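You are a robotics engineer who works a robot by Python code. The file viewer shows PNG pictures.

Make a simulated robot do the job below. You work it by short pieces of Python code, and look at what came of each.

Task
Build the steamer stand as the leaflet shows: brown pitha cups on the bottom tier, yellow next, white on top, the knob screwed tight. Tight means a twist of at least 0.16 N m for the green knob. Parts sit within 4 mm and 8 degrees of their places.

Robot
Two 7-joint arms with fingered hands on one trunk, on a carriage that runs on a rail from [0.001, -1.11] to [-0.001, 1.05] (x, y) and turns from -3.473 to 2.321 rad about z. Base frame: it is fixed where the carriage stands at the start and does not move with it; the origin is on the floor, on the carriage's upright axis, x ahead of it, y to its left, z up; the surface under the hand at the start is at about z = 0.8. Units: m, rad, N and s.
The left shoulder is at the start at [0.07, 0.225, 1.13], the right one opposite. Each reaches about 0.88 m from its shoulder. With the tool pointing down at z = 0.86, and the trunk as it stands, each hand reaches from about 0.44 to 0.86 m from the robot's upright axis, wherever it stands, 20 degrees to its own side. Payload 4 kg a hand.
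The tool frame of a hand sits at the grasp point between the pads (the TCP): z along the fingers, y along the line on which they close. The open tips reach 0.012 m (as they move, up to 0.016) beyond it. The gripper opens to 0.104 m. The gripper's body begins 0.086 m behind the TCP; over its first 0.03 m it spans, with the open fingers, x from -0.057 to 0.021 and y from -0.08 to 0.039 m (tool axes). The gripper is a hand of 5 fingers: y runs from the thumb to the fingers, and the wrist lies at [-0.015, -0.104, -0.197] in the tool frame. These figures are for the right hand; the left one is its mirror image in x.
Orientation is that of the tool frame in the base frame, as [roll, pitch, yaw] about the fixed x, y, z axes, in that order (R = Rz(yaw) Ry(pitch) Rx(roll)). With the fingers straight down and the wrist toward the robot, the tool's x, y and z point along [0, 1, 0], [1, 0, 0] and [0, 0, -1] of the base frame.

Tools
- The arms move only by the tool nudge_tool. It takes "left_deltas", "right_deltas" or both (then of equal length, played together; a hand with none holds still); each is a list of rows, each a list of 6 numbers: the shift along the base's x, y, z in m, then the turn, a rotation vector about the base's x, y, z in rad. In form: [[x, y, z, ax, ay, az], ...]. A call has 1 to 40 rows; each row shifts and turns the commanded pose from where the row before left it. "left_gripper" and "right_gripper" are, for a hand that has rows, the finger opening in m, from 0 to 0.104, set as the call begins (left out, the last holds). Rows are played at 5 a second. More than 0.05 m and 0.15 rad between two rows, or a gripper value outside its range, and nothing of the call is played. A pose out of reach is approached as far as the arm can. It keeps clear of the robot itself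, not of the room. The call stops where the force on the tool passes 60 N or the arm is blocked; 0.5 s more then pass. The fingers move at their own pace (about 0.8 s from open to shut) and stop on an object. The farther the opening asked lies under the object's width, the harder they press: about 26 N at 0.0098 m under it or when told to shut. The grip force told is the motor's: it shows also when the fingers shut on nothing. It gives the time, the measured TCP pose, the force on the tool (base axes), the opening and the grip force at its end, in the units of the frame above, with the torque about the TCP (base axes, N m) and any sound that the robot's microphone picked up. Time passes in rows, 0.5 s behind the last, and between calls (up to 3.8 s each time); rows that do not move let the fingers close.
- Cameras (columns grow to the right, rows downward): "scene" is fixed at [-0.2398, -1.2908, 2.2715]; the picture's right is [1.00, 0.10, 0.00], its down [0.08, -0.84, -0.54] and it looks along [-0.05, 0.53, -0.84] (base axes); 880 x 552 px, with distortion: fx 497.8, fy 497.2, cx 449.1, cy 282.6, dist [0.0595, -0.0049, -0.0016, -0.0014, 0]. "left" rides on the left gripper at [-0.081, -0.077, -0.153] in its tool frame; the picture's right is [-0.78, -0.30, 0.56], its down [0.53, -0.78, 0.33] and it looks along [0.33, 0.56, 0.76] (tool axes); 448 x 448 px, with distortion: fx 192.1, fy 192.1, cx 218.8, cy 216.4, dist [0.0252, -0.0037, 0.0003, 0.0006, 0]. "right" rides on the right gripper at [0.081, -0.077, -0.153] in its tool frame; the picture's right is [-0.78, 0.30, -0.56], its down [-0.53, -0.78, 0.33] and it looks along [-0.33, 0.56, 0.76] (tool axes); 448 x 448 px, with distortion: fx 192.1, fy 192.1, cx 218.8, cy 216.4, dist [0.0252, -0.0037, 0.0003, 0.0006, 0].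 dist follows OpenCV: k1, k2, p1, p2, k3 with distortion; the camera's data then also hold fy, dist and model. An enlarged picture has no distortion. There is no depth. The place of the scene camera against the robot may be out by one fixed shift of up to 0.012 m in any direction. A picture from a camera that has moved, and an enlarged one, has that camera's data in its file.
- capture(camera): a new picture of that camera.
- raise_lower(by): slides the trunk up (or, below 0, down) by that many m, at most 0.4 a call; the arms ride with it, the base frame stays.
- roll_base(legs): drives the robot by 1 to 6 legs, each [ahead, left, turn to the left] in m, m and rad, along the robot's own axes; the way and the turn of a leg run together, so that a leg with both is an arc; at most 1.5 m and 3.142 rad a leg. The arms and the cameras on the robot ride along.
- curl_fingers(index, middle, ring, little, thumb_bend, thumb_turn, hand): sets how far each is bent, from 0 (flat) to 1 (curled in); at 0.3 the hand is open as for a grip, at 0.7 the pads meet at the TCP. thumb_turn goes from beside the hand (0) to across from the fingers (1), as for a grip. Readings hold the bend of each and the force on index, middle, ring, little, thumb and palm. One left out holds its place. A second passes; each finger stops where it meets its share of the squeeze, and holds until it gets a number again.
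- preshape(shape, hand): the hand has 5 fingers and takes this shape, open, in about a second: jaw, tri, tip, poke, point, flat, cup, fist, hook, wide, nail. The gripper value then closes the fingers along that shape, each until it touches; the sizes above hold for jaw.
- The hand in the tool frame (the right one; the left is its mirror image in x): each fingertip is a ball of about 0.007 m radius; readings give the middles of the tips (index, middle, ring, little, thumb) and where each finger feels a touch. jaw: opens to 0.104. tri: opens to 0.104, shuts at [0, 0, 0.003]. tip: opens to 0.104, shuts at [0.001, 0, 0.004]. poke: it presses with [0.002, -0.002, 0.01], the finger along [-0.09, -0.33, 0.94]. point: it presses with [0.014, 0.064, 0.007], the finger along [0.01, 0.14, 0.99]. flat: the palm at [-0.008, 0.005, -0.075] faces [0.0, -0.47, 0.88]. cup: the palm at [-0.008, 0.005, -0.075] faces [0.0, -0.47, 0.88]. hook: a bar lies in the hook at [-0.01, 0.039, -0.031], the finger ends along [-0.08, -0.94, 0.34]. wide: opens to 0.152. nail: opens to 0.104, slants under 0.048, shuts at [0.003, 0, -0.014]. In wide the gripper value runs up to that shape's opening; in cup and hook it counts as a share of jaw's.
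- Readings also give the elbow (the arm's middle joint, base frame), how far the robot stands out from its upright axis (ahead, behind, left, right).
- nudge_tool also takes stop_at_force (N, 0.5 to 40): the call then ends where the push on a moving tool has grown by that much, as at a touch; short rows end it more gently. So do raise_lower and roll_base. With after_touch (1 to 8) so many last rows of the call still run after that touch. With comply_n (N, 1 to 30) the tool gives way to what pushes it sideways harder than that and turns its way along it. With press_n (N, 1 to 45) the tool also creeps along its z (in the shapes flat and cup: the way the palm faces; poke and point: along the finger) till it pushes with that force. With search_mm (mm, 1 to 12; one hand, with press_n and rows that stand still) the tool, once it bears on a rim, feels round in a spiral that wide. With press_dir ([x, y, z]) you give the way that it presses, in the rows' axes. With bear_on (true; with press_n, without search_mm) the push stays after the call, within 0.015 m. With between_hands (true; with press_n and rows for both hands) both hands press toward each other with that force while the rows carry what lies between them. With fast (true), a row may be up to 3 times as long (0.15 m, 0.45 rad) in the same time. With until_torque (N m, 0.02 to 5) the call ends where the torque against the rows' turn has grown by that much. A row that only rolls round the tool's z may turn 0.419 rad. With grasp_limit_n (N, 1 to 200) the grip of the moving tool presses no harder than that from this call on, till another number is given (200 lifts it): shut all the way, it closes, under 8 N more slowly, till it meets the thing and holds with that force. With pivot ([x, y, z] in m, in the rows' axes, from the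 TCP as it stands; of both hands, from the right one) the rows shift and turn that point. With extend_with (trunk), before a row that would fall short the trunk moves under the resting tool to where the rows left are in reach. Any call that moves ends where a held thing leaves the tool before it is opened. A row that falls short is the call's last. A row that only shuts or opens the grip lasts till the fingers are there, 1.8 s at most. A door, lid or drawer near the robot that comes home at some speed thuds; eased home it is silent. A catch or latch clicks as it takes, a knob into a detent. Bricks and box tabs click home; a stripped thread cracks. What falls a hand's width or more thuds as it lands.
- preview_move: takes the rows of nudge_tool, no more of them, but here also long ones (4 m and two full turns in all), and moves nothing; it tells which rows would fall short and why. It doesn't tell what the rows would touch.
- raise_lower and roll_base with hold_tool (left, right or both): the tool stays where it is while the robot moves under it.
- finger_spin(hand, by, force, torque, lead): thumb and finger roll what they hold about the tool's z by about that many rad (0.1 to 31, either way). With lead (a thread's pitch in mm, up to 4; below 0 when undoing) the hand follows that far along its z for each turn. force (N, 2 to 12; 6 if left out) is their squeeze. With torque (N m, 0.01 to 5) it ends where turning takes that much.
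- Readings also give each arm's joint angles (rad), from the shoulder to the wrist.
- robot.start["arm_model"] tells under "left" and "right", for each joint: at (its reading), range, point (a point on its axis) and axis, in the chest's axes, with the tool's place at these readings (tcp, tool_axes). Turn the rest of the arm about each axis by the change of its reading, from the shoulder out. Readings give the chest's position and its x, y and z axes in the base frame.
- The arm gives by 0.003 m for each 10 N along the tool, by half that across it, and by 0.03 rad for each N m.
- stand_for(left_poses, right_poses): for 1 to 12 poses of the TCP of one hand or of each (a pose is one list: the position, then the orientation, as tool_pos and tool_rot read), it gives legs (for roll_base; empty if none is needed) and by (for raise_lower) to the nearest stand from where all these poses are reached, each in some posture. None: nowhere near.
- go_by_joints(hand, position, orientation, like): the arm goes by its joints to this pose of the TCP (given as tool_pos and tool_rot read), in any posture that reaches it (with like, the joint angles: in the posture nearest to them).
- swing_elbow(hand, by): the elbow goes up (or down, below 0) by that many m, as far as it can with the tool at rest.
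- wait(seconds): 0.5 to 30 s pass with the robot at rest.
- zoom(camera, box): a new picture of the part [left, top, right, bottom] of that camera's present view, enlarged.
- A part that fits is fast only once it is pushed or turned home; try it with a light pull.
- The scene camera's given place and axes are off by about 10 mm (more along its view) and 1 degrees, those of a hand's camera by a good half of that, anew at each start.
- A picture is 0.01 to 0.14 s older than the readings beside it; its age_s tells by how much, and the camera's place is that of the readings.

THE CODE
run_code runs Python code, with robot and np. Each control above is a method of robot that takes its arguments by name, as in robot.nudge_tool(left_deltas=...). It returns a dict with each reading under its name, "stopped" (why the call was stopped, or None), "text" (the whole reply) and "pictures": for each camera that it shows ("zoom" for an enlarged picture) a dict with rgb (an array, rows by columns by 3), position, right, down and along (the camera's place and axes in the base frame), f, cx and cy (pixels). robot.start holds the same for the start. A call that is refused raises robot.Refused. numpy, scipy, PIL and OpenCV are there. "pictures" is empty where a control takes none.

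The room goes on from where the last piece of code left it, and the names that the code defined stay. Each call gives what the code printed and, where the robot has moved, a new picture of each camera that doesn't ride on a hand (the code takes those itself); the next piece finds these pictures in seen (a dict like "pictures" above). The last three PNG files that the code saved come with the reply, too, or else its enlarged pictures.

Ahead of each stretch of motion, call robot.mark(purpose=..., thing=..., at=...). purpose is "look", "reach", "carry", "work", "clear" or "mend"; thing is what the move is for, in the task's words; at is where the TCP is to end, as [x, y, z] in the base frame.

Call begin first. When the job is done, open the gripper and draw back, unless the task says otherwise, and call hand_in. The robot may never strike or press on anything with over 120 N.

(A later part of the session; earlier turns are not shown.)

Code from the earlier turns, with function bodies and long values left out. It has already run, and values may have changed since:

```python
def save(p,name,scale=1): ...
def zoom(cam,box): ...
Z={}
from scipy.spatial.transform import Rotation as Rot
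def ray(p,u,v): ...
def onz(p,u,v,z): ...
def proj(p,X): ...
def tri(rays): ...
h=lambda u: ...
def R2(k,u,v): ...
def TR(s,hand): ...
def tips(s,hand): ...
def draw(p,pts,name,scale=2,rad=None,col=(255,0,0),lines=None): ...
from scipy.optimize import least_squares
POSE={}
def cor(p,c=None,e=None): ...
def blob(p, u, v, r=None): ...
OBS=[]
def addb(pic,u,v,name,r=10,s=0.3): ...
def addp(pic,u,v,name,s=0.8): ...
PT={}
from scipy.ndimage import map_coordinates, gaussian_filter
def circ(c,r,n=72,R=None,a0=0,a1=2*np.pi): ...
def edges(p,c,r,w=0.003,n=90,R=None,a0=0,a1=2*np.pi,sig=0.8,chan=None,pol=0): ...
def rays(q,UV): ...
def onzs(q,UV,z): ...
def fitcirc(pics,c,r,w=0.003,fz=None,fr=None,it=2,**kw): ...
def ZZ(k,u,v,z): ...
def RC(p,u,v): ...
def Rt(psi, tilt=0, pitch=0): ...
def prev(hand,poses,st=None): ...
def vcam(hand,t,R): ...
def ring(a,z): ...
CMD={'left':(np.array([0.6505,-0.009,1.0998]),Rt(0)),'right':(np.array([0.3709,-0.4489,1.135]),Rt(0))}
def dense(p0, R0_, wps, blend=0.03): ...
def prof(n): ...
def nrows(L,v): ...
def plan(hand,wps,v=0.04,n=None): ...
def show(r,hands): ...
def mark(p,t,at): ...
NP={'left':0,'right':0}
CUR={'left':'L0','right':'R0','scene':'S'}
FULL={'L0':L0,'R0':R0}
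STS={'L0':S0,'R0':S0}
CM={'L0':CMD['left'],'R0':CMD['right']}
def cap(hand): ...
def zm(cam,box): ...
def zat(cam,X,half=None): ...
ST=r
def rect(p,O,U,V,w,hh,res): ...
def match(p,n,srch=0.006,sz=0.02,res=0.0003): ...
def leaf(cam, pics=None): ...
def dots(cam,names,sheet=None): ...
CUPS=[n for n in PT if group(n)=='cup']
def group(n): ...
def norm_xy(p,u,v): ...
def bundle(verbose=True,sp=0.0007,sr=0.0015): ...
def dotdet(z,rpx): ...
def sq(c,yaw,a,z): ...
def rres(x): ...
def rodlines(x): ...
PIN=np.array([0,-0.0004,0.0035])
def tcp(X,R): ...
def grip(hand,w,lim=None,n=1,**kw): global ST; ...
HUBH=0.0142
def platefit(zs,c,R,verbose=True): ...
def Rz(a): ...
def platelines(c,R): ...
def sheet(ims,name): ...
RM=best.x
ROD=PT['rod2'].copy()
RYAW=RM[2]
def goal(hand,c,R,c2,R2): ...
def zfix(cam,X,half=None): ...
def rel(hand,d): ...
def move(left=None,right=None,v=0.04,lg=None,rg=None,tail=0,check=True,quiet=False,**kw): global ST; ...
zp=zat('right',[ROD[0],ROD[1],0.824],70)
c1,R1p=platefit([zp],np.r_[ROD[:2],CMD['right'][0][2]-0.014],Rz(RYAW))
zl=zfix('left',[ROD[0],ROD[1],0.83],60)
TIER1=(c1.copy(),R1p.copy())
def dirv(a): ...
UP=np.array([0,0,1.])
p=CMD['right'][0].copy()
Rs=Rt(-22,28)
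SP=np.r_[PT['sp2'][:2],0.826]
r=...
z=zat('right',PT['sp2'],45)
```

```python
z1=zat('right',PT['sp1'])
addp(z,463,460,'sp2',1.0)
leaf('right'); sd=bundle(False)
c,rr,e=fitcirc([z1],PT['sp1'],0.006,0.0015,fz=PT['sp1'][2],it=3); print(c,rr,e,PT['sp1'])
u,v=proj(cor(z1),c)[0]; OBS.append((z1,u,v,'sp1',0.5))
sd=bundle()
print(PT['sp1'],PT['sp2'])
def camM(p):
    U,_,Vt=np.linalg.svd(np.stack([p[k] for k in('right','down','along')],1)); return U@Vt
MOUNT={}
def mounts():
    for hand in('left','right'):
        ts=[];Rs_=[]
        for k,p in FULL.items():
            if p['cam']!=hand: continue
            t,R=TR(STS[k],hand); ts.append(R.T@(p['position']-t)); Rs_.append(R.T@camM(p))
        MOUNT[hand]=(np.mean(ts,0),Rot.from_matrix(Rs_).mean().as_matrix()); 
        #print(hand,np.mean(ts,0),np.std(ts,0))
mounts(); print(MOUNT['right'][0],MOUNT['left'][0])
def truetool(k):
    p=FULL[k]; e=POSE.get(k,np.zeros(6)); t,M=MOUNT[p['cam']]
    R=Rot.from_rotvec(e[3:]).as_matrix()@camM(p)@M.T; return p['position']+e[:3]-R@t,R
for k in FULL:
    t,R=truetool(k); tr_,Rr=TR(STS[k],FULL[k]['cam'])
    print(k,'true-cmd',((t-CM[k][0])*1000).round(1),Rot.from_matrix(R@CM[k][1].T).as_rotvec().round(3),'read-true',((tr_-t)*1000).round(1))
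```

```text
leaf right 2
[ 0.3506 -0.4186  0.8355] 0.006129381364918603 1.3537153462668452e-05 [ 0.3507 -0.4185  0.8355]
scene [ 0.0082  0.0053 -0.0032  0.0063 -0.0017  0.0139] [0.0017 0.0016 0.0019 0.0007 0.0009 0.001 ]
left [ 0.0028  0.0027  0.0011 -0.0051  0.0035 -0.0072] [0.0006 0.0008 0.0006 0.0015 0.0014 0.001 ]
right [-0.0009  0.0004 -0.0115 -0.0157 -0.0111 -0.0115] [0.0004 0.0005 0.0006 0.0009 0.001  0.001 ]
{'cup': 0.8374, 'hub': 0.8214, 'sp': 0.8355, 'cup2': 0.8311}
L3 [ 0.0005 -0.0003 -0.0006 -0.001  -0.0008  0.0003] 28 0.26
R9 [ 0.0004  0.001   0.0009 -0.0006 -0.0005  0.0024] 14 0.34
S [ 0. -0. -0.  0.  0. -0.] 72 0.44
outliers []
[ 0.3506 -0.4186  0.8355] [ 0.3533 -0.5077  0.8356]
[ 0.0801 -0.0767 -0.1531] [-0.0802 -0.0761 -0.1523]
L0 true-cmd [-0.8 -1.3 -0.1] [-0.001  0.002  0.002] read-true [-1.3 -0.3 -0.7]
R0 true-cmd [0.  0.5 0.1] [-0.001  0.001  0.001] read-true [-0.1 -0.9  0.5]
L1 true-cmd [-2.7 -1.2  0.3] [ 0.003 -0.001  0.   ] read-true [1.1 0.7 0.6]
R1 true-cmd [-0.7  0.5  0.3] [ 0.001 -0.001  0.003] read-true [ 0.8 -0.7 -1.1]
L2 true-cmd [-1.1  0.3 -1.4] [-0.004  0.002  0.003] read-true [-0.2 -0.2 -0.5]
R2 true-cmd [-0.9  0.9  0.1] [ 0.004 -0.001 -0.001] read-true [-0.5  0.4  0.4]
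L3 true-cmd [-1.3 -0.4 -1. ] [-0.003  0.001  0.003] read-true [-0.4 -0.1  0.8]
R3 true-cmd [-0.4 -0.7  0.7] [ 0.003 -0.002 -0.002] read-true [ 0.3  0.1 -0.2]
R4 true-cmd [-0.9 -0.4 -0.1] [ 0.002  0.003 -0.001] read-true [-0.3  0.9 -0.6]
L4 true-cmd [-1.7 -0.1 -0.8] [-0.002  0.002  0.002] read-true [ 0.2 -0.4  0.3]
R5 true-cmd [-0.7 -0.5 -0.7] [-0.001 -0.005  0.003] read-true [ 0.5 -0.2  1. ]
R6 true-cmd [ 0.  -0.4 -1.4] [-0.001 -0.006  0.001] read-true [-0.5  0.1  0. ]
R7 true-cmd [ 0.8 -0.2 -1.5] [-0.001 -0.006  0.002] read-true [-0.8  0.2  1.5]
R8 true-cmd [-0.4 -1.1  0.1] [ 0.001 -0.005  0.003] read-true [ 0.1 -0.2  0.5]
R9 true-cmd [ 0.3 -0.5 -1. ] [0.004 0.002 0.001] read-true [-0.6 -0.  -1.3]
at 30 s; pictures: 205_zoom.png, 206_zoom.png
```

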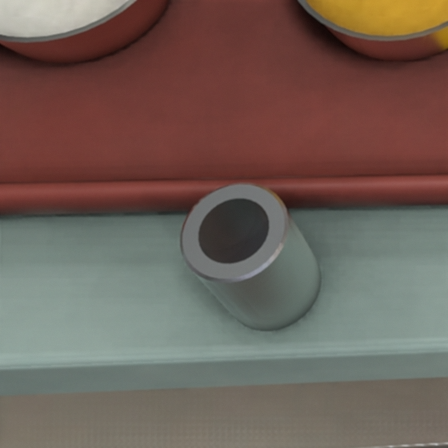

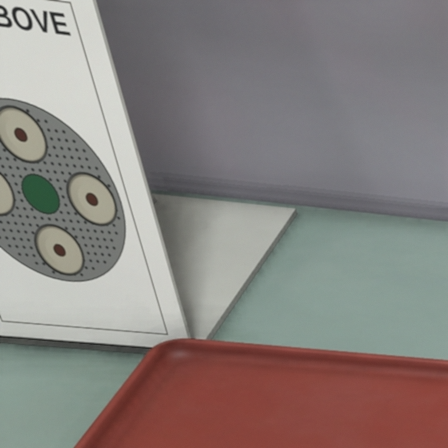

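```python
def tiperr(hand):
    t,R=truetool(CUR[hand]); return t-CM[CUR[hand]][0]
SP=np.r_[PT['sp2'][:2],0.8255]
r=move(right=[(tcp(SP,Rs)-tiperr('right')*[1,1,0],Rs)],v=0.016)
r=grip('right',0.0,10)
Rp=Rt(35,28); ROD=PT['rod2'].copy(); print(ROD)
mark('carry','spacer',tcp([ROD[0],ROD[1],0.864],Rp))
p=CMD['right'][0]
r=move(right=[(p+UP*0.07,None,0.04),([0.47,-0.2,1.0],Rt(10,28),0.1),(tcp(ROD+[-0.01,-0.03,0.055],Rp),Rp,0.03),(tcp(ROD+[0.0005,0.0005,0.034],Rp),Rp)],v=0.045)
cap('right'); leaf('right'); dots('right',['y_c','y_d','br_d']); cap('left'); leaf('left'); sd=bundle(False)
zl=zat('left',ROD+UP*0.015); zr=zat('right',ROD+UP*0.03); zs=zat('scene',ROD)
def splines(c,R=np.eye(3),H=0.036): return [circ(c,0.009,R=R),circ(c,0.006,R=R),circ(c-H*R[:,2],0.009,R=R)]
LN=rodlines(RM)+splines(ROD+UP*0.044)
sheet([draw(cor(zl),None,None,lines=LN),draw(cor(zr),None,None,lines=LN),draw(cor(zl),None,None),draw(cor(zs),None,None,lines=LN)[100:996,430:1326]],'a.png')
```

```text
right pos [ 0.3518 -0.51    0.8278] err mm [-0.9 -1.2 -0.8] rot err [0.003 0.004 0.002] F [-0.3, 0.9, 0.1] T [0.0, 0.0, 0.04] open 0.0348 grip 0.1 [0.0, 0.1, 0.1, 0.0, 0.0, 0.0]
right joints allow a turn about the tool's z of: [0.0, -2.793]
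right pos [ 0.3519 -0.51    0.8279] err mm [-0.8 -1.2 -0.7] rot err [0.003 0.004 0.002] F [-0.3, 0.2, -0.5] T [0.02, 0.04, -0.01] open 0.016 grip 10.1 [7.0, 0.1, 0.0, 0.0, 7.0, 0.0]
right joints allow a turn about the tool's z of: [0.0, -2.793]
[0.0016, 0.013, 0.0036] [-0.0002, -0.0136, 0.0019]
[0.5828 0.1273 0.9911]
right pos [0.5827 0.1254 1.0275] err mm [-1.9 -1.3 -0.7] rot err [ 0.001 -0.001  0.002] F [0.7, -0.5, -0.7] T [-0.03, 0.02, -0.01] open 0.0139 grip 9.8 [8.4, 0.0, 0.0, 0.0, 8.3, 0.0]
right joints allow a turn about the tool's z of: [1.745, -1.396]
R10 cam in cmd frame [ 0.0803 -0.0784 -0.1539] [-0.3343  0.5558  0.761 ]
leaf right 1
L5 cam in cmd frame [-0.0816 -0.0775 -0.1524] [0.3354 0.5552 0.7611]
leaf left 27
at 38 s; pictures: scene, a.png
```

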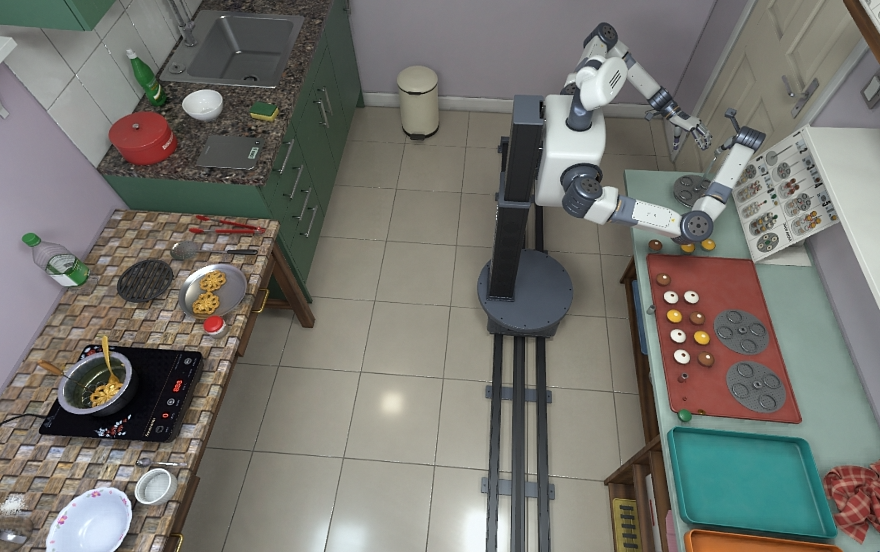

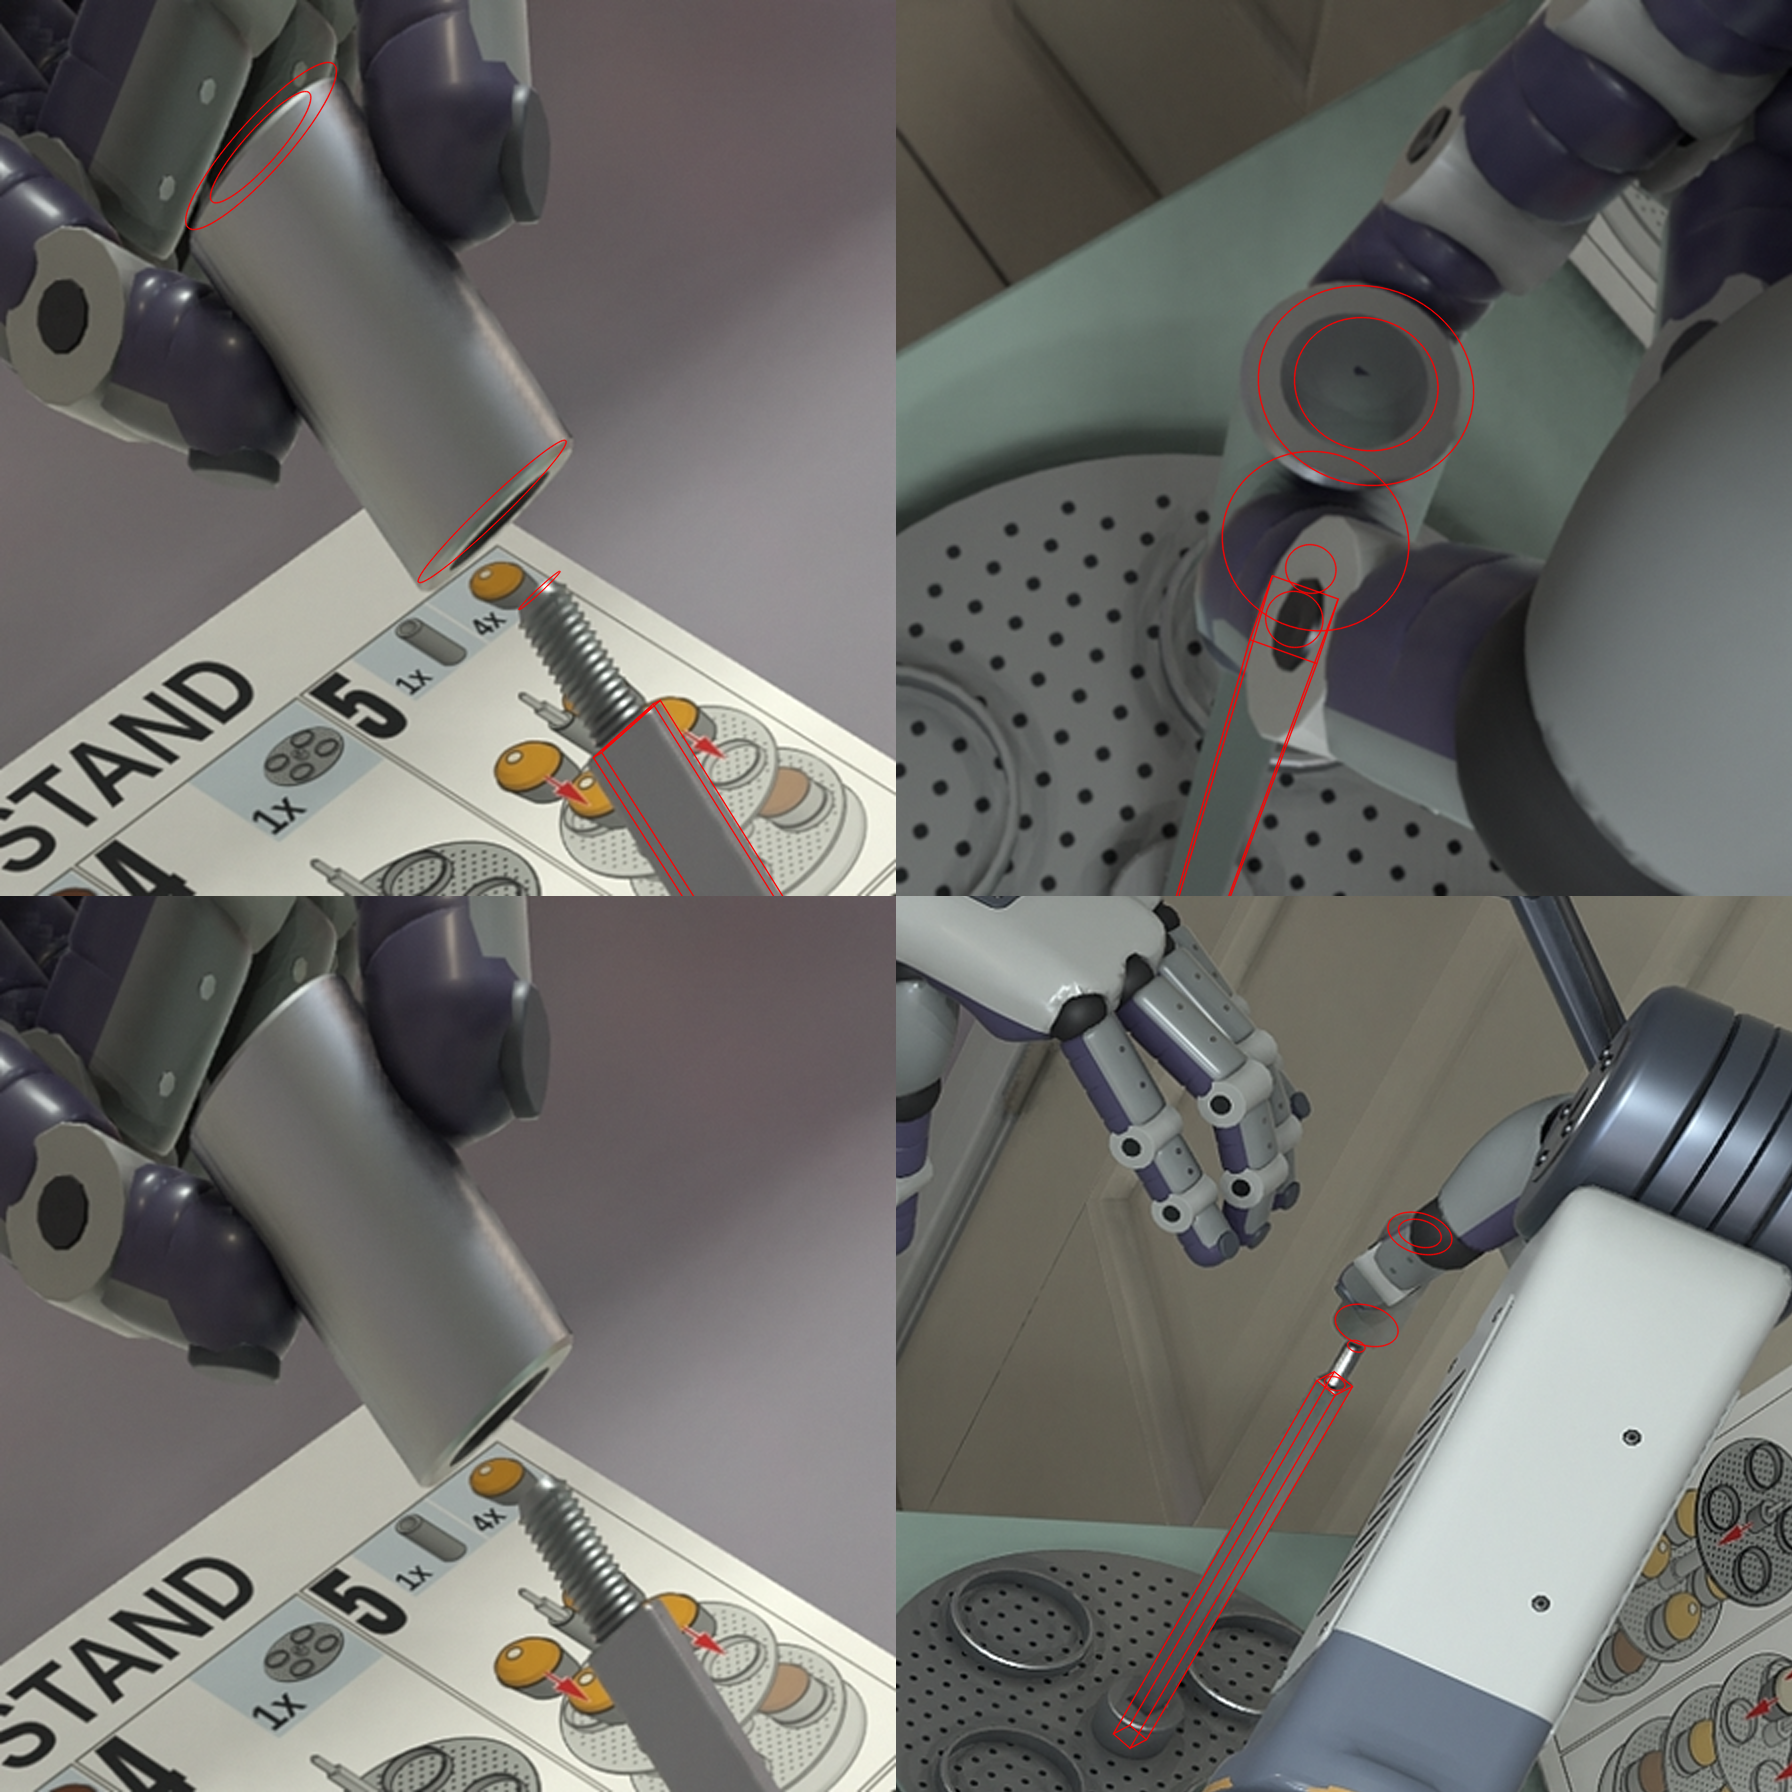

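```python
Xt,e=tri([RC(zr,457,381),RC(zl,262,152)]); print(Xt-ROD,e)
Xb,e=tri([RC(zs,898,529),RC(zl,497,517)]); print(Xb-ROD,e)
d=-0.5*(Xt+Xb-2*ROD); d[2]=0; print(d); d=np.clip(d,-0.001,0.001)
drop=Xb[2]-(TIER1[0][2]+HUBH); print(drop)
r=move(right=[(CMD['right'][0]+d-UP*0.006,None,0.003),rel('right',d-UP*(drop+0.0005))],v=0.006,stop_at_force=3.5)
zl=zfix('left',[ROD[0],ROD[1],CMD['right'][0][2]-0.02])
cap('right'); zr=zat('right',CMD['right'][0])
sheet([draw(cor(zl),None,None,lines=splines(np.r_[ROD[:2],TIER1[0][2]+HUBH+0.036])),draw(cor(zr),None,None)],'a.png')
```

```text
[-0.0006  0.0008  0.0434] [np.float64(5.418315013385738e-05), np.float64(5.418315013383322e-05)]
[-0.0005  0.0003  0.0074] [np.float64(0.00018949648901811733), np.float64(0.00018949648901822608)]
[ 0.0005 -0.0006  0.    ]
0.16111049719766768
right pos [0.5849 0.1249 0.8662] err mm [-0.3 -1.2 -0.4] rot err [ 0.001 -0.001  0.002] F [0.0, 0.3, 1.0] T [-0.02, 0.0, -0.02] open 0.0153 grip 9.9 [9.1, 0.1, 0.0, 0.1, 9.1, 0.0]
right joints allow a turn about the tool's z of: [1.92, -1.222]
R11 cam in cmd frame [ 0.0803 -0.0764 -0.1514] [-0.3307  0.5576  0.7615]
at 45 s; pictures: scene, a.png
```

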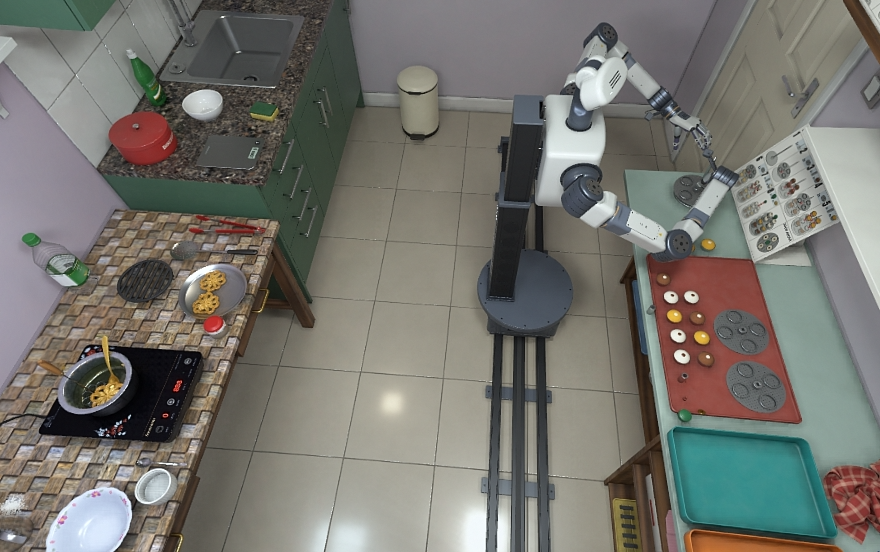

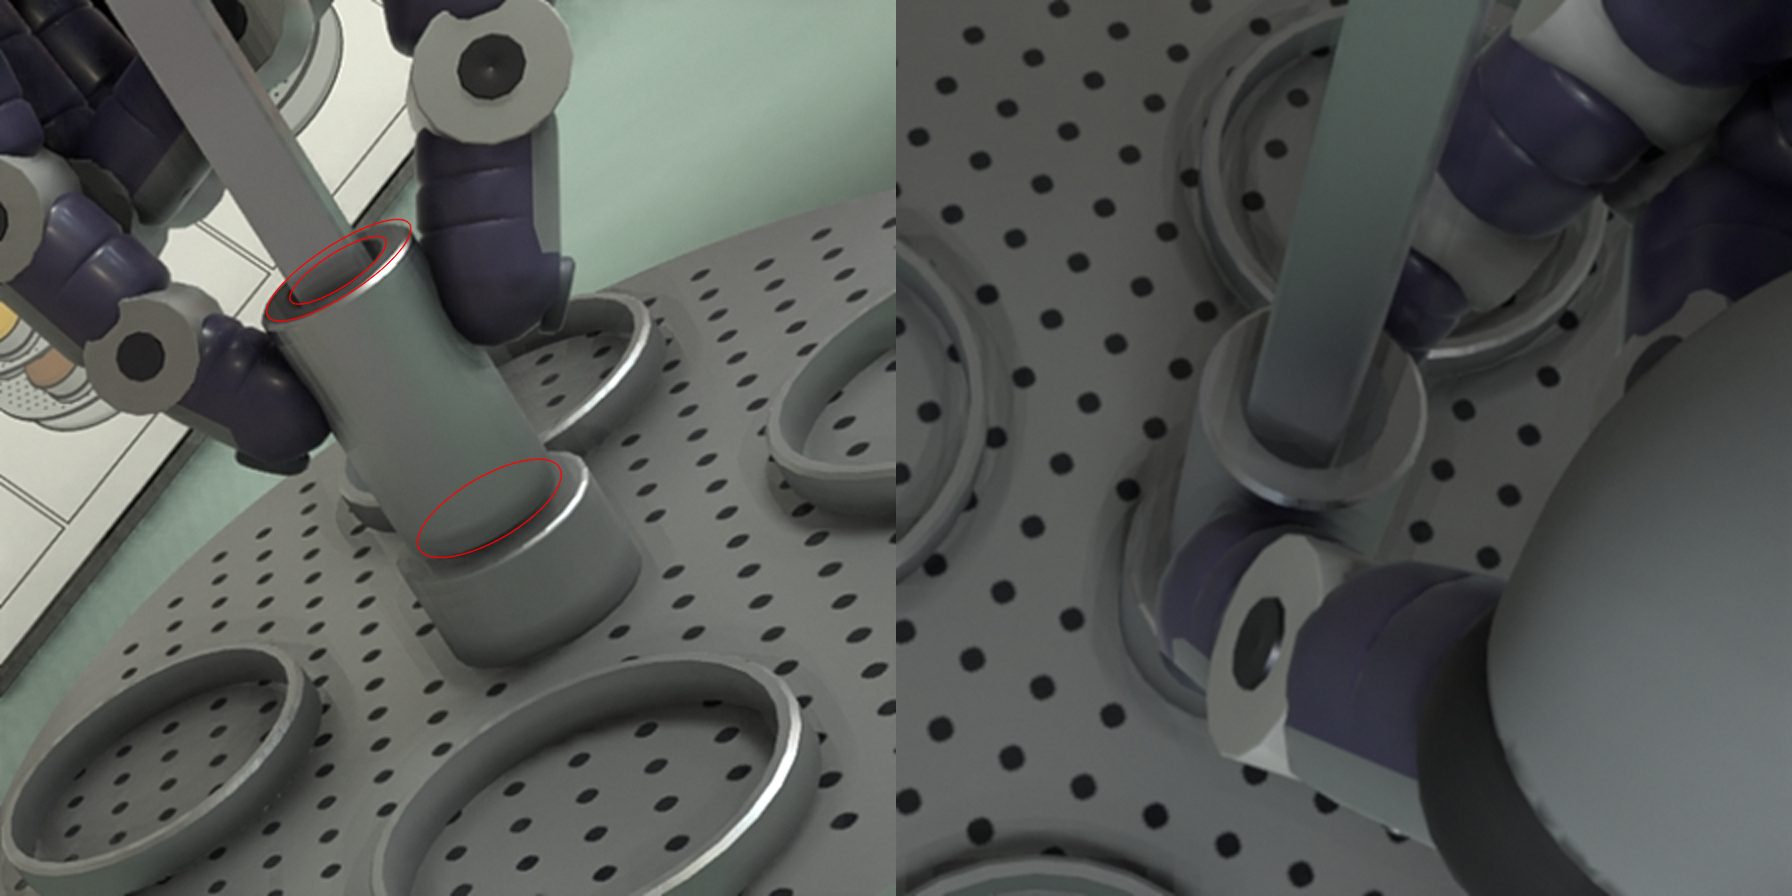

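```python
leaf('right'); dots('right',['y_c','y_d','br_d']); sd=bundle(False)
zl=zfix('left',CMD['right'][0]+UP*0.025,45); zr=zat('right',CMD['right'][0]+UP*0.02,60)
zc=zat('right',PT['y_c']); zc2=zfix('left',PT['y_c']); zc3=zat('scene',PT['y_c'])
print('dot',PT['y_c'],'rim',fitcirc([zc,zc3],PT['y_c']-UP*0.011,0.0226,0.002,it=3,chan=[1,1,-2]))
print('dot',PT['y_b'],'rim',fitcirc([Z['s2'],Z['r1']],PT['y_b']-UP*0.011,0.0226,0.002,it=3,chan=[0,1,0]))
zp=zat('right',TIER1[0],75); c1,R1p=platefit([zp],*TIER1)
def cuplines(d): return [circ(d-UP*0.011,0.0228),circ(d-UP*0.031,0.0185)]
def ringc(c,R,k): return c+R@(0.0515*dirv(90*k))
RL=[circ(ringc(c1,R1p,k)+UP*0.0055,rr) for k in range(4) for rr in(0.02,0.022)]
sheet([draw(cor(zl),None,None),draw(cor(zr),None,None),draw(cor(zc2),None,None,lines=cuplines(PT['y_c'])),draw(cor(zp),None,None,lines=RL)],'a.png')
```

```text
leaf right 8
dot [ 0.5834 -0.1301  0.8309] rim (array([-0.2314, -1.2969,  2.2719]), np.float64(8.952054052359042e-08), np.float64(1.515092004744645e-10))
dot [ 0.4911 -0.5128  0.8372] rim (array([ 0.4911, -0.5128,  0.8256]), np.float64(0.02307933626093087), np.float64(0.00023985396660714323))
plate [0.5828 0.1282 0.8231] normal [-0.0008  0.0004  1.    ] yaw 33.51 n [186] med px 0.03
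at 45 s; pictures: a.png
```

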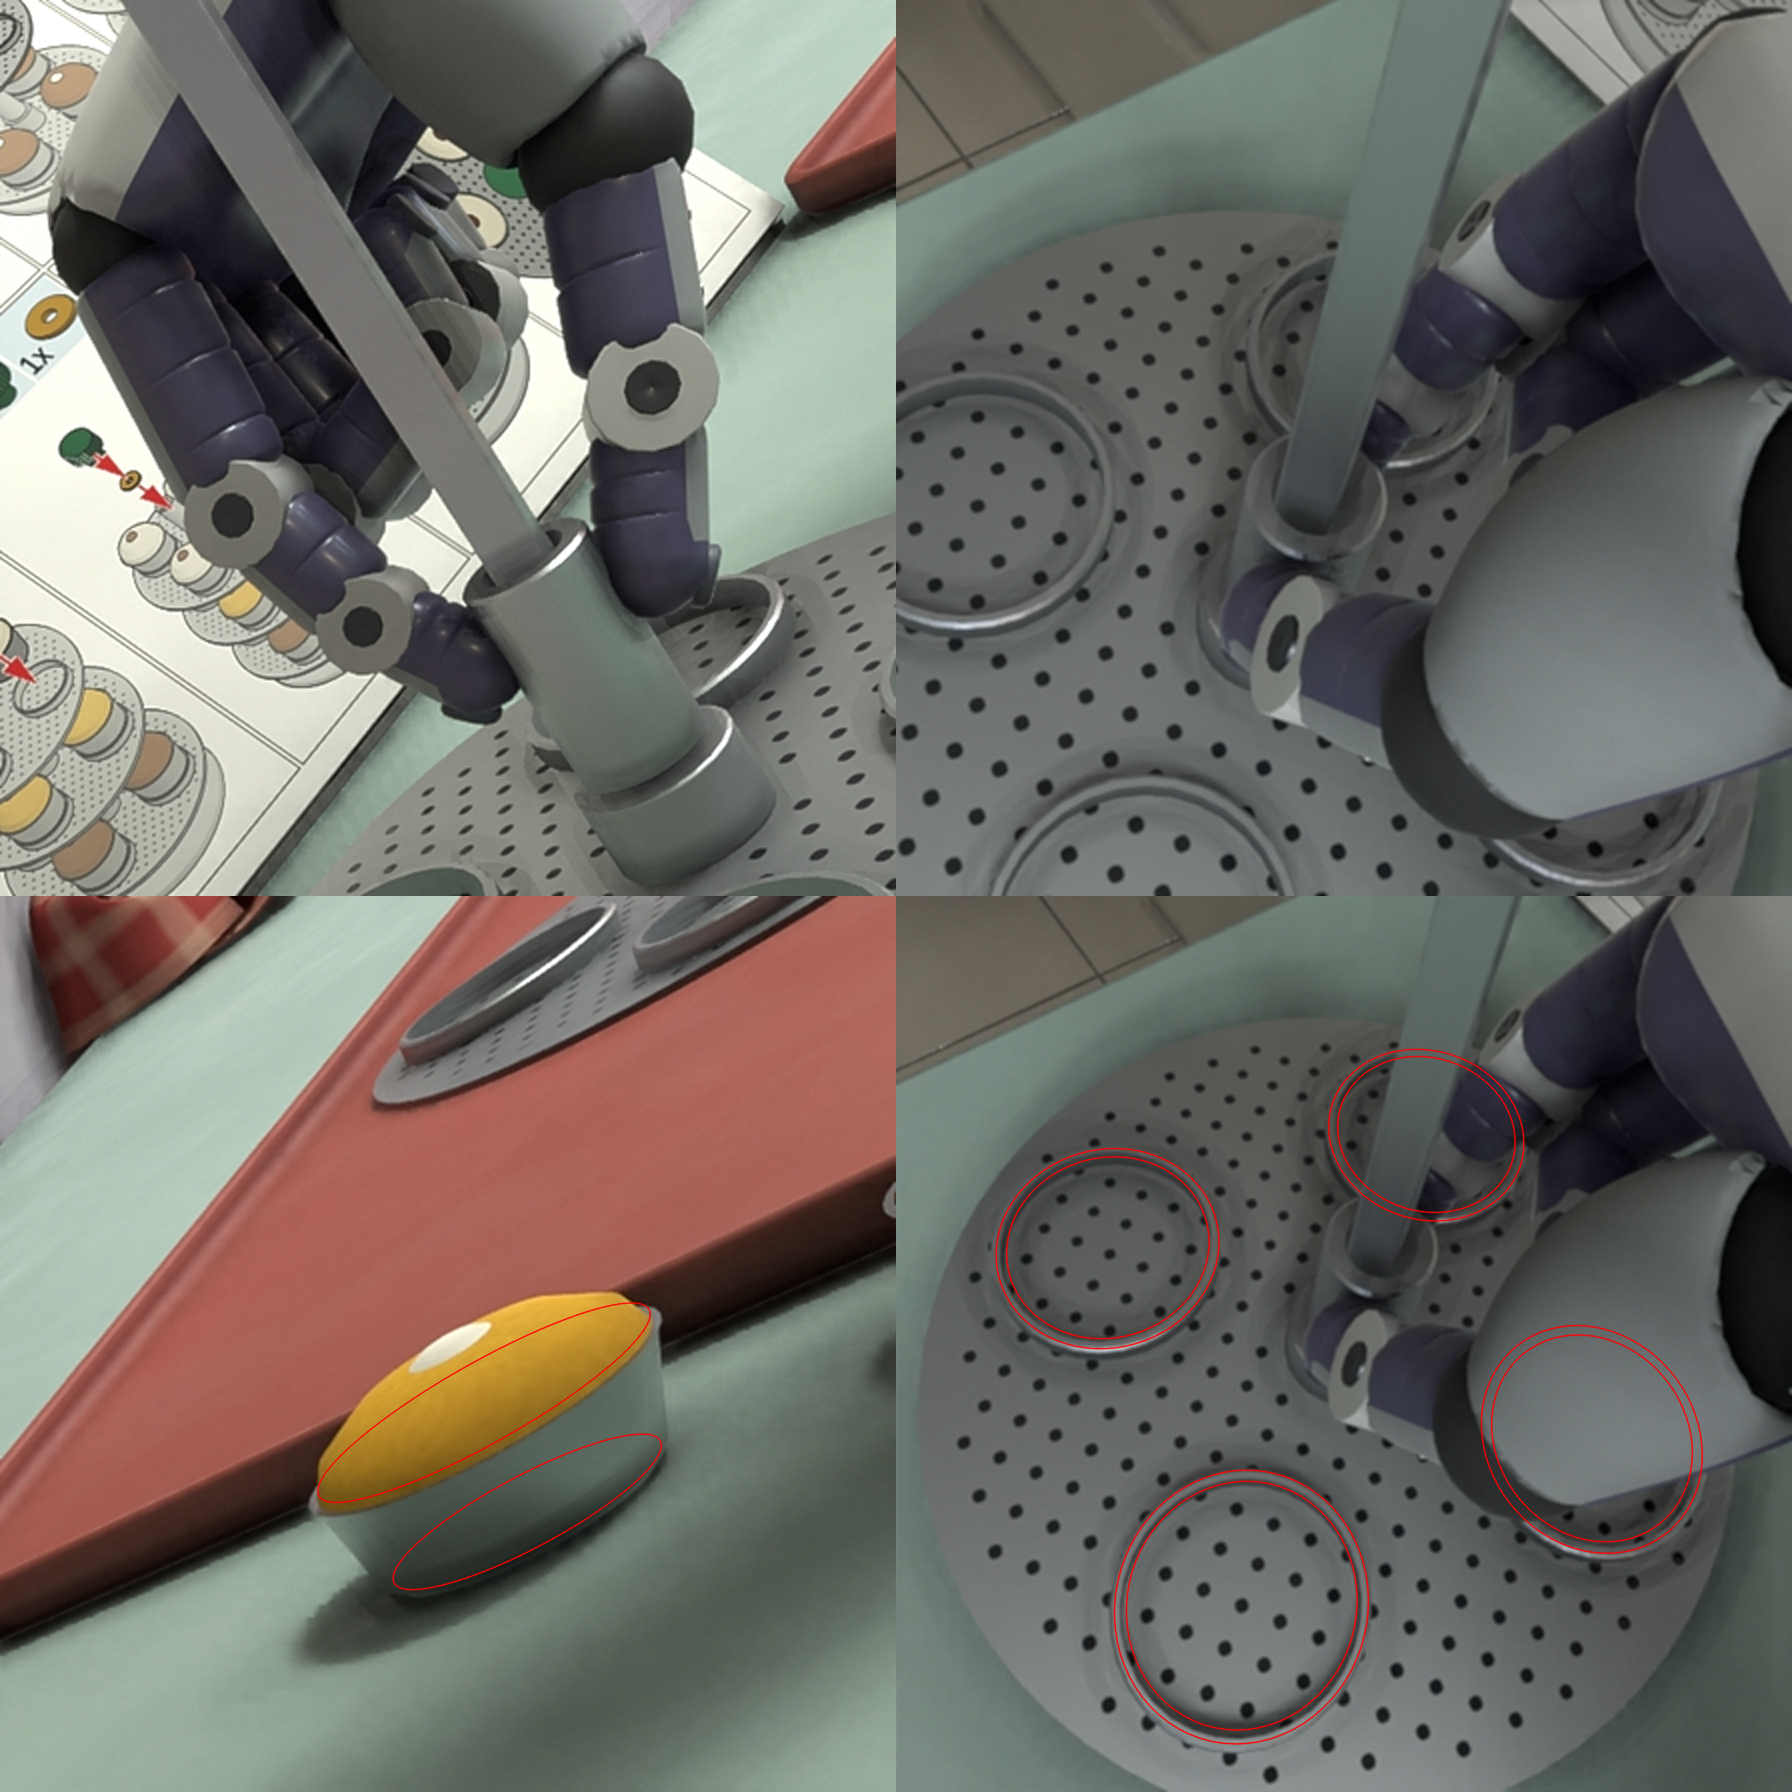

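```python
TIER=[(c1.copy(),R1p.copy())]
def ringc(c,R,k): return c+R@(0.0518*dirv(90*k))
def cuplines(d): return [circ(d-UP*0.0117,0.0234),circ(d-UP*0.0314,0.019)]
def move(left=None,right=None,v=0.04,lg=None,rg=None,tail=0,lead=0,check=True,quiet=False,**kw):
    global ST
    W={k:w for k,w in(('left',left),('right',right)) if w is not None}
    n=max(len(plan(k,w,v)[0]) for k,w in W.items())
    pl={k:plan(k,w,v,n) for k,w in W.items()}; C0=dict(CMD)
    a={k+'_deltas':[[0.]*6]*lead+pl[k][0]+[[0.]*6]*tail for k in W}
    if check:
        t=robot.preview_move(**a)['text']
        if not t.startswith('every row is in reach'): raise RuntimeError(t)
    if lg is not None: a['left_gripper']=float(lg)
    if rg is not None: a['right_gripper']=float(rg)
    r=robot.nudge_tool(**a,**kw); ST=r
    for k in W:
        CMD[k]=pl[k][1][-1]
        if r.get('stopped'):
            f,L=dense(*C0[k],W[k]); p,R=TR(r,k); cand=[f(t) for t in np.linspace(0,L,600)]
            CMD[k]=min(cand,key=lambda c:np.linalg.norm(c[0]-p)+0.02*Rot.from_matrix(c[1]@R.T).magnitude())
    if not quiet or r.get('stopped'): show(r,W)
    return r
def show(r,hands):
    if r.get('stopped'): print('STOPPED:',r['stopped'])
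    for hd in hands:
        p,R=TR(r,hd); print(hd,p,'err',((p-CMD[hd][0])*1000).round(1),'F',r[hd+'_force'],'T',r[hd+'_torque'],'open',r[hd+'_opening'],'grip',r[hd+'_finger_force'],r[hd+'_finger forces'],'elbow',r[hd+'_elbow'])
    ex=[l for l in r['text'].split('\n') if not any(l.startswith(a) for a in('left_','right_','clock','trunk travel','robot x','stands out','chest','left joints','right joints','stopped'))]
    if ex: print(' | '.join(ex))
def cap(hand):
    p=robot.capture(camera=hand)['pictures'][hand]; NP[hand]+=1
    CUR[hand]=hand[0].upper()+str(NP[hand]); p.update(cam=hand,pose=CUR[hand]); FULL[CUR[hand]]=p; STS[CUR[hand]]=ST; CM[CUR[hand]]=CMD[hand]
    return p
def finddot(z,X,white=False,rng=1.0):
    q=cor(z); uv=proj(q,X)[0]; rr=0.0055*q['f']/((X-q['position'])@q['along'])
    im=gaussian_filter(z['rgb'].astype(np.float32),(rr/3,rr/3,0)); sc=-im.sum(2) if white else im[...,2]
    yy,xx=np.mgrid[:im.shape[0],:im.shape[1]]; sc=np.where(np.hypot(xx-uv[0],yy-uv[1])<rr*rng,sc,-1e9)
    j,i=np.unravel_index(sc.argmax(),sc.shape); u,v,a=blob(z,i,j,int(rr*2.0))
    return u,v,a/(np.pi*rr*rr)
def camtool(hand,tool=None):
    # camera pose from the commanded pose, so that what is seen is in the frame of the commands
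    t,R=tool or CMD[hand]; mt,M=MOUNT[hand]; M=R@M
    return dict(position=t+R@mt,right=M[:,0],down=M[:,1],along=M[:,2],pose=None)
def incmd(z): 
    q=dict(z); q.update(camtool(z['cam'])); return q
def cupcheck(hand,n):
    z=incmd(zat(hand,PT[n])); u,v,a=finddot(z,PT[n],n[0]=='w'); X=onz(cor(z),u,v,PT[n][2])
    print(n,'seen at',X,'off',((X-PT[n])*1000).round(1),'area',round(a,2)); return X,a,z
CG=0.0314-0.012  # dome top over the pinch
p=CMD['right'][0].copy(); n='br_b'; Rc=Rt(34)
mark('clear','spacer',p+dirv(-55)*0.07+UP*0.03)
r=move(right=[(p+dirv(-55)*0.06+UP*0.03,None)],rg=0.06,lead=1,v=0.03) if False else None
mark('reach','brown pitha cup',tcp(PT[n]-UP*CG,Rc))
r=move(right=[(p+dirv(-55)*0.07+UP*0.03,None,0.04),([0.53,-0.3,0.92],Rt(34,8),0.1),(tcp(PT[n]+UP*0.025,Rc),Rc)],rg=0.06,lead=1,v=0.045)
print(r['right_fingertips'])
cap('right'); X,a,z=cupcheck('right',n)
draw(cor(z),None,'a.png',lines=cuplines(X)); save(FULL[CUR['right']],'b.png',2)
```

```text
right [ 0.4909 -0.441   0.8627] err [-0.5 -0.5 -2.9] F [0.6, 0.3, -0.3] T [-0.02, 0.02, 0.0] open 0.0591 grip 0.0 [0.1, 0.1, 0.0, 0.0, 0.0, 0.0] elbow [0.1014, -0.5657, 1.1143]
[[0.0002, 0.0377, 0.0037], [-0.0091, -0.0034, -0.0464], [-0.0259, -0.0074, -0.0547], [-0.0368, -0.0083, -0.0623], [-0.0005, -0.0381, 0.0029]]
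br_b seen at [ 0.4929 -0.4413  0.8371] off [ 1.8 -0.6  0. ] area 0.93
at 50 s; pictures: scene, a.png, b.png
```

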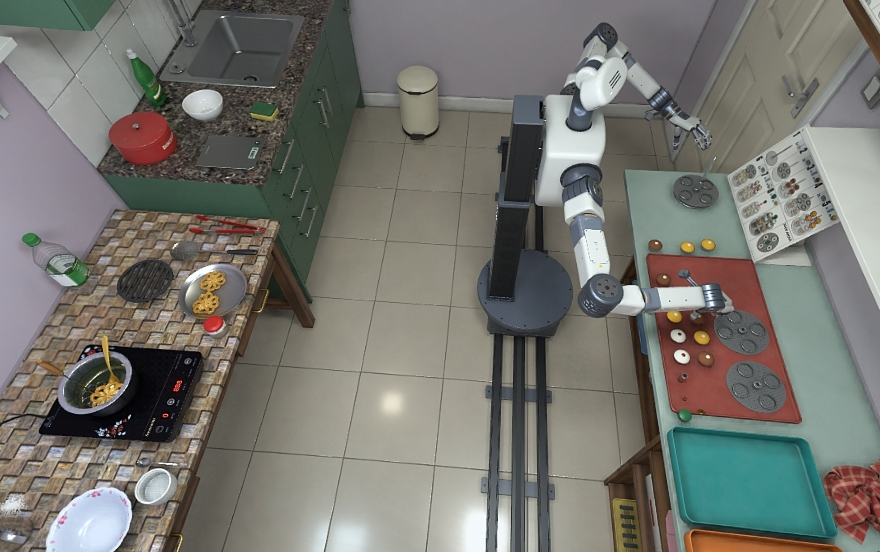

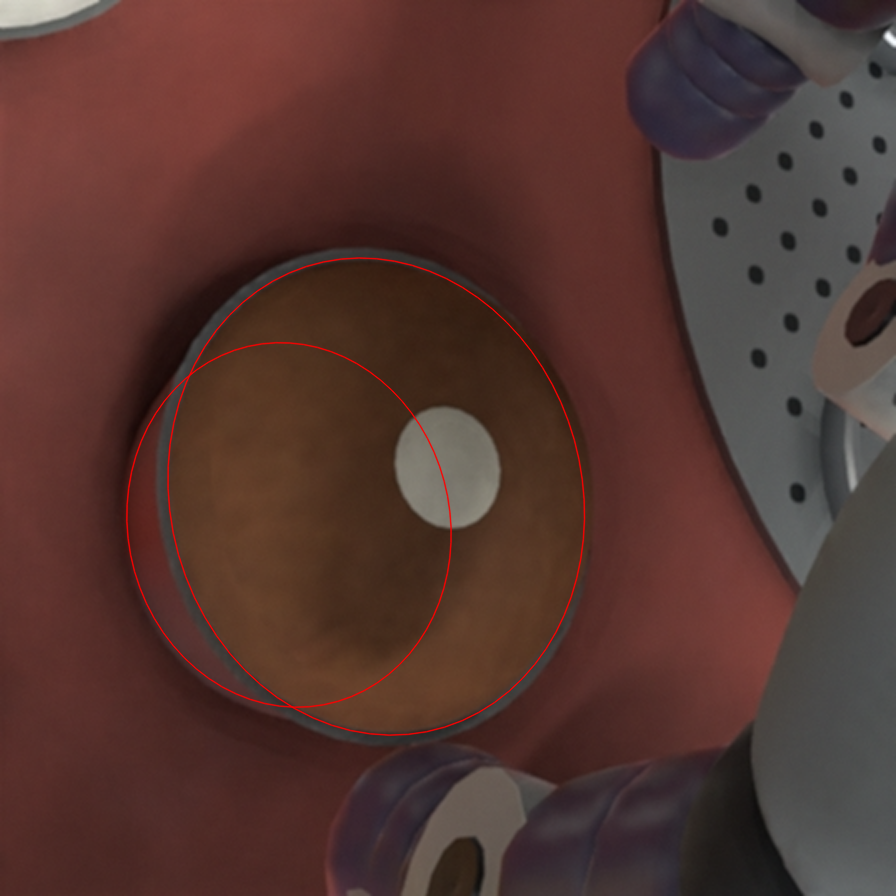

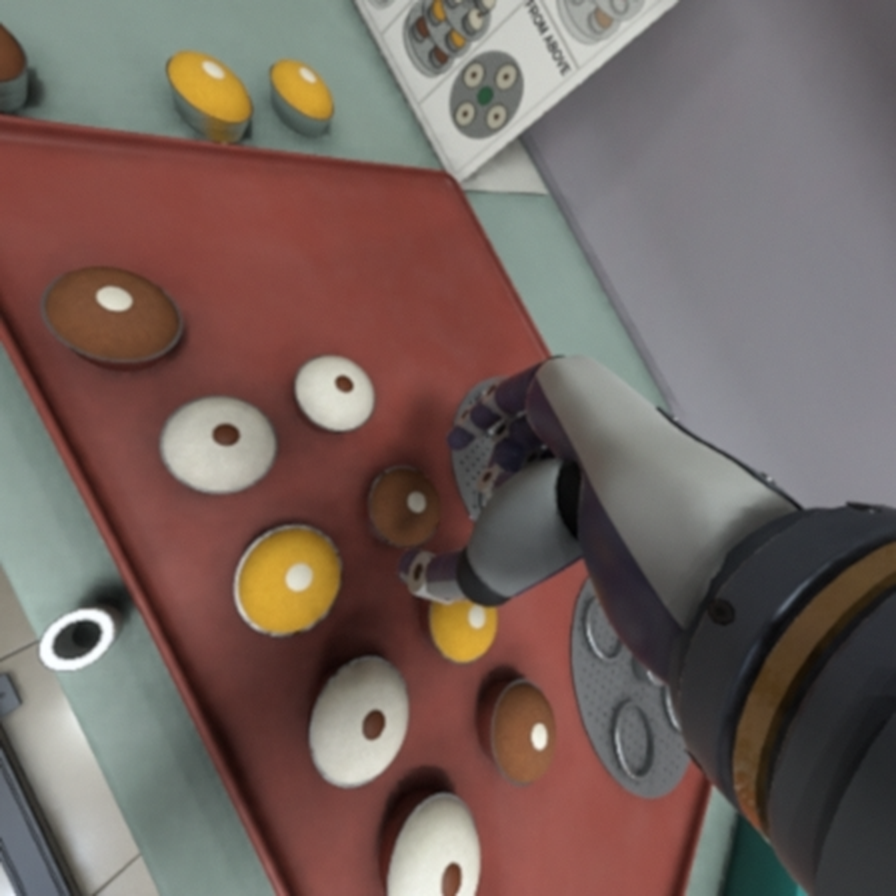

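```python
LOOSE=list(CUPS)
def refine(hand,useleaf=True,names=None,verbose=True):
    k=CUR[hand]; n0=len(OBS)
    import io,contextlib
    with contextlib.redirect_stdout(io.StringIO()):
        if useleaf: leaf(hand)
        dots(hand,LOOSE if names is None else names)
    ob=[o for o in OBS if o[0]['pose']==k]
    for rep in range(2):
        def res(e):
            return np.concatenate([((proj(cor(o[0],None,e),PT[o[3]])[0]-o[1:3])/max(o[4],0.0002*o[0]['f']/np.linalg.norm(PT[o[3]]-o[0]['position']))) for o in ob]+[e[:3]/0.0008,e[3:]/0.002])
        s=least_squares(res,np.zeros(6),loss='cauchy',f_scale=1.5,x_scale=1e-3); POSE[k]=s.x
        er=np.abs(s.fun[:-6]).reshape(-1,2).max(1); bad=[o for o,e in zip(ob,er) if e>4]
        if not bad: break
        OBS[:]=[o for o in OBS if not any(o is b for b in bad)]; ob=[o for o in ob if not any(o is b for b in bad)]
        if verbose: print('dropped',[b[3] for b in bad])
    t,R=truetool(k)
    if verbose: print(k,len(ob),[o[3] for o in ob if o[3][0]!='p'],'true-cmd',((t-CMD[hand][0])*1000).round(1),Rot.from_matrix(R@CMD[hand][1].T).as_rotvec().round(3))
    return t-CMD[hand][0]
e=refine('right')
def pickcup(hand,n,e):
    R=CMD[hand][1]
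    r=move(**{hand:[(tcp(PT[n]-UP*CG,R)-e,R)]},v=0.016)
    r=grip(hand,0.0,8); LOOSE.remove(n); return r
r=pickcup('right',n,e)
z=incmd(zat('right',PT[n])); u,v,a=finddot(z,PT[n]); print(onz(cor(z),u,v,PT[n][2]-e[2])-(PT[n]-e))
T=ringc(*TIER[0],3); print(T)
mark('carry','brown pitha cup',tcp(T+UP*0.012,Rc))
p=CMD['right'][0]
r=move(right=[(p+UP*0.05,None,0.03),(tcp(T+dirv(-56)*0.05+UP*0.075,Rc),Rc,0.05),(tcp(T+UP*0.026,Rc),Rc)],v=0.045)
def look_place(hand,tier,k,other=None,white=False):
    cap(hand); e=refine(hand); t,R=truetool(CUR[hand]); pin=t+R@PIN
    zp=zat(hand,TIER[tier][0],80); c,Q=platefit([zp],*TIER[tier]); T=ringc(c,Q,k)
    z=zat(hand,pin+UP*0.005); D=pin+UP*CG; u,v,a=finddot(z,D,white); X=onz(cor(z),u,v,D[2])
    print('dot-pin',((X-D)*1000).round(1),'area',round(a,2),'dot-ring',((X-T)*1000).round(1))
    LN=cuplines(X)+[circ(T+UP*0.0055,0.0207)]
    ims=[draw(cor(z),None,None,lines=LN),draw(cor(zp),None,None,lines=LN)]
    if other:
        cap(other); refine(other,verbose=False); zo=zat(other,pin); ims+=[draw(cor(zo),None,None,lines=LN),draw(cor(zo),None,None)]
    sheet(ims,'a.png'); return X,T,c,Q
X,T,c,Q=look_place('right',0,3,'left')
```

```text
R12 18 ['br_a', 'br_b', 'br_c', 'w_a', 'w_b', 'w_c', 'w_d', 'y_a', 'y_b', 'y_c', 'y_d'] true-cmd [-0.2  0.3 -2.3] [0.003 0.006 0.003]
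right [ 0.4907 -0.4407  0.8212] err [-0.9  0.1 -2.3] F [0.2, -0.3, 0.1] T [0.01, 0.0, -0.01] open 0.0591 grip 0.0 [0.0, 0.0, 0.0, 0.1, 0.1, 0.1] elbow [0.1075, -0.5616, 1.102]
right [ 0.4911 -0.4409  0.8217] err [-0.5 -0.1 -1.8] F [-0.8, -0.1, -0.3] T [-0.02, -0.01, -0.01] open 0.0401 grip 8.0 [5.8, 0.1, 0.1, 0.1, 5.7, 0.0] elbow [0.1075, -0.5616, 1.102]
[0.0001, 0.025, 0.0038] [0.0006, -0.0298, 0.0026]
[-0.0014 -0.0002  0.    ]
[0.6114 0.085  0.8232]
right [0.6102 0.0865 0.8511] err [-1.5  1.3 -1.6] F [0.1, -0.1, 0.7] T [0.02, -0.01, 0.01] open 0.0393 grip 8.0 [7.3, 0.1, 0.0, 0.1, 7.3, 0.0] elbow [0.3815, -0.2619, 0.9954]
code8:21: RuntimeWarning: Mean of empty slice.
  W=im[y0:v0+r+1,x0:u0+r+1]; c=im[v0-1:v0+2,u0-1:u0+2].reshape(-1,3).mean(0)
numpy/_core/_methods.py:136: RuntimeWarning: invalid value encountered in divide
  ret = um.true_divide(
R13 7 [] true-cmd [-1.1  0.8 -1.9] [ 0.002 -0.003  0.003]
plate [0.5826 0.1279 0.823 ] normal [-0.0014 -0.0001  1.    ] yaw 33.58 n [200] med px 0.03
dot-pin [-0.9  0.2  0. ] area 0.84 dot-ring [-1.9  1.2 43.6]
at 57 s; pictures: scene, a.png
```

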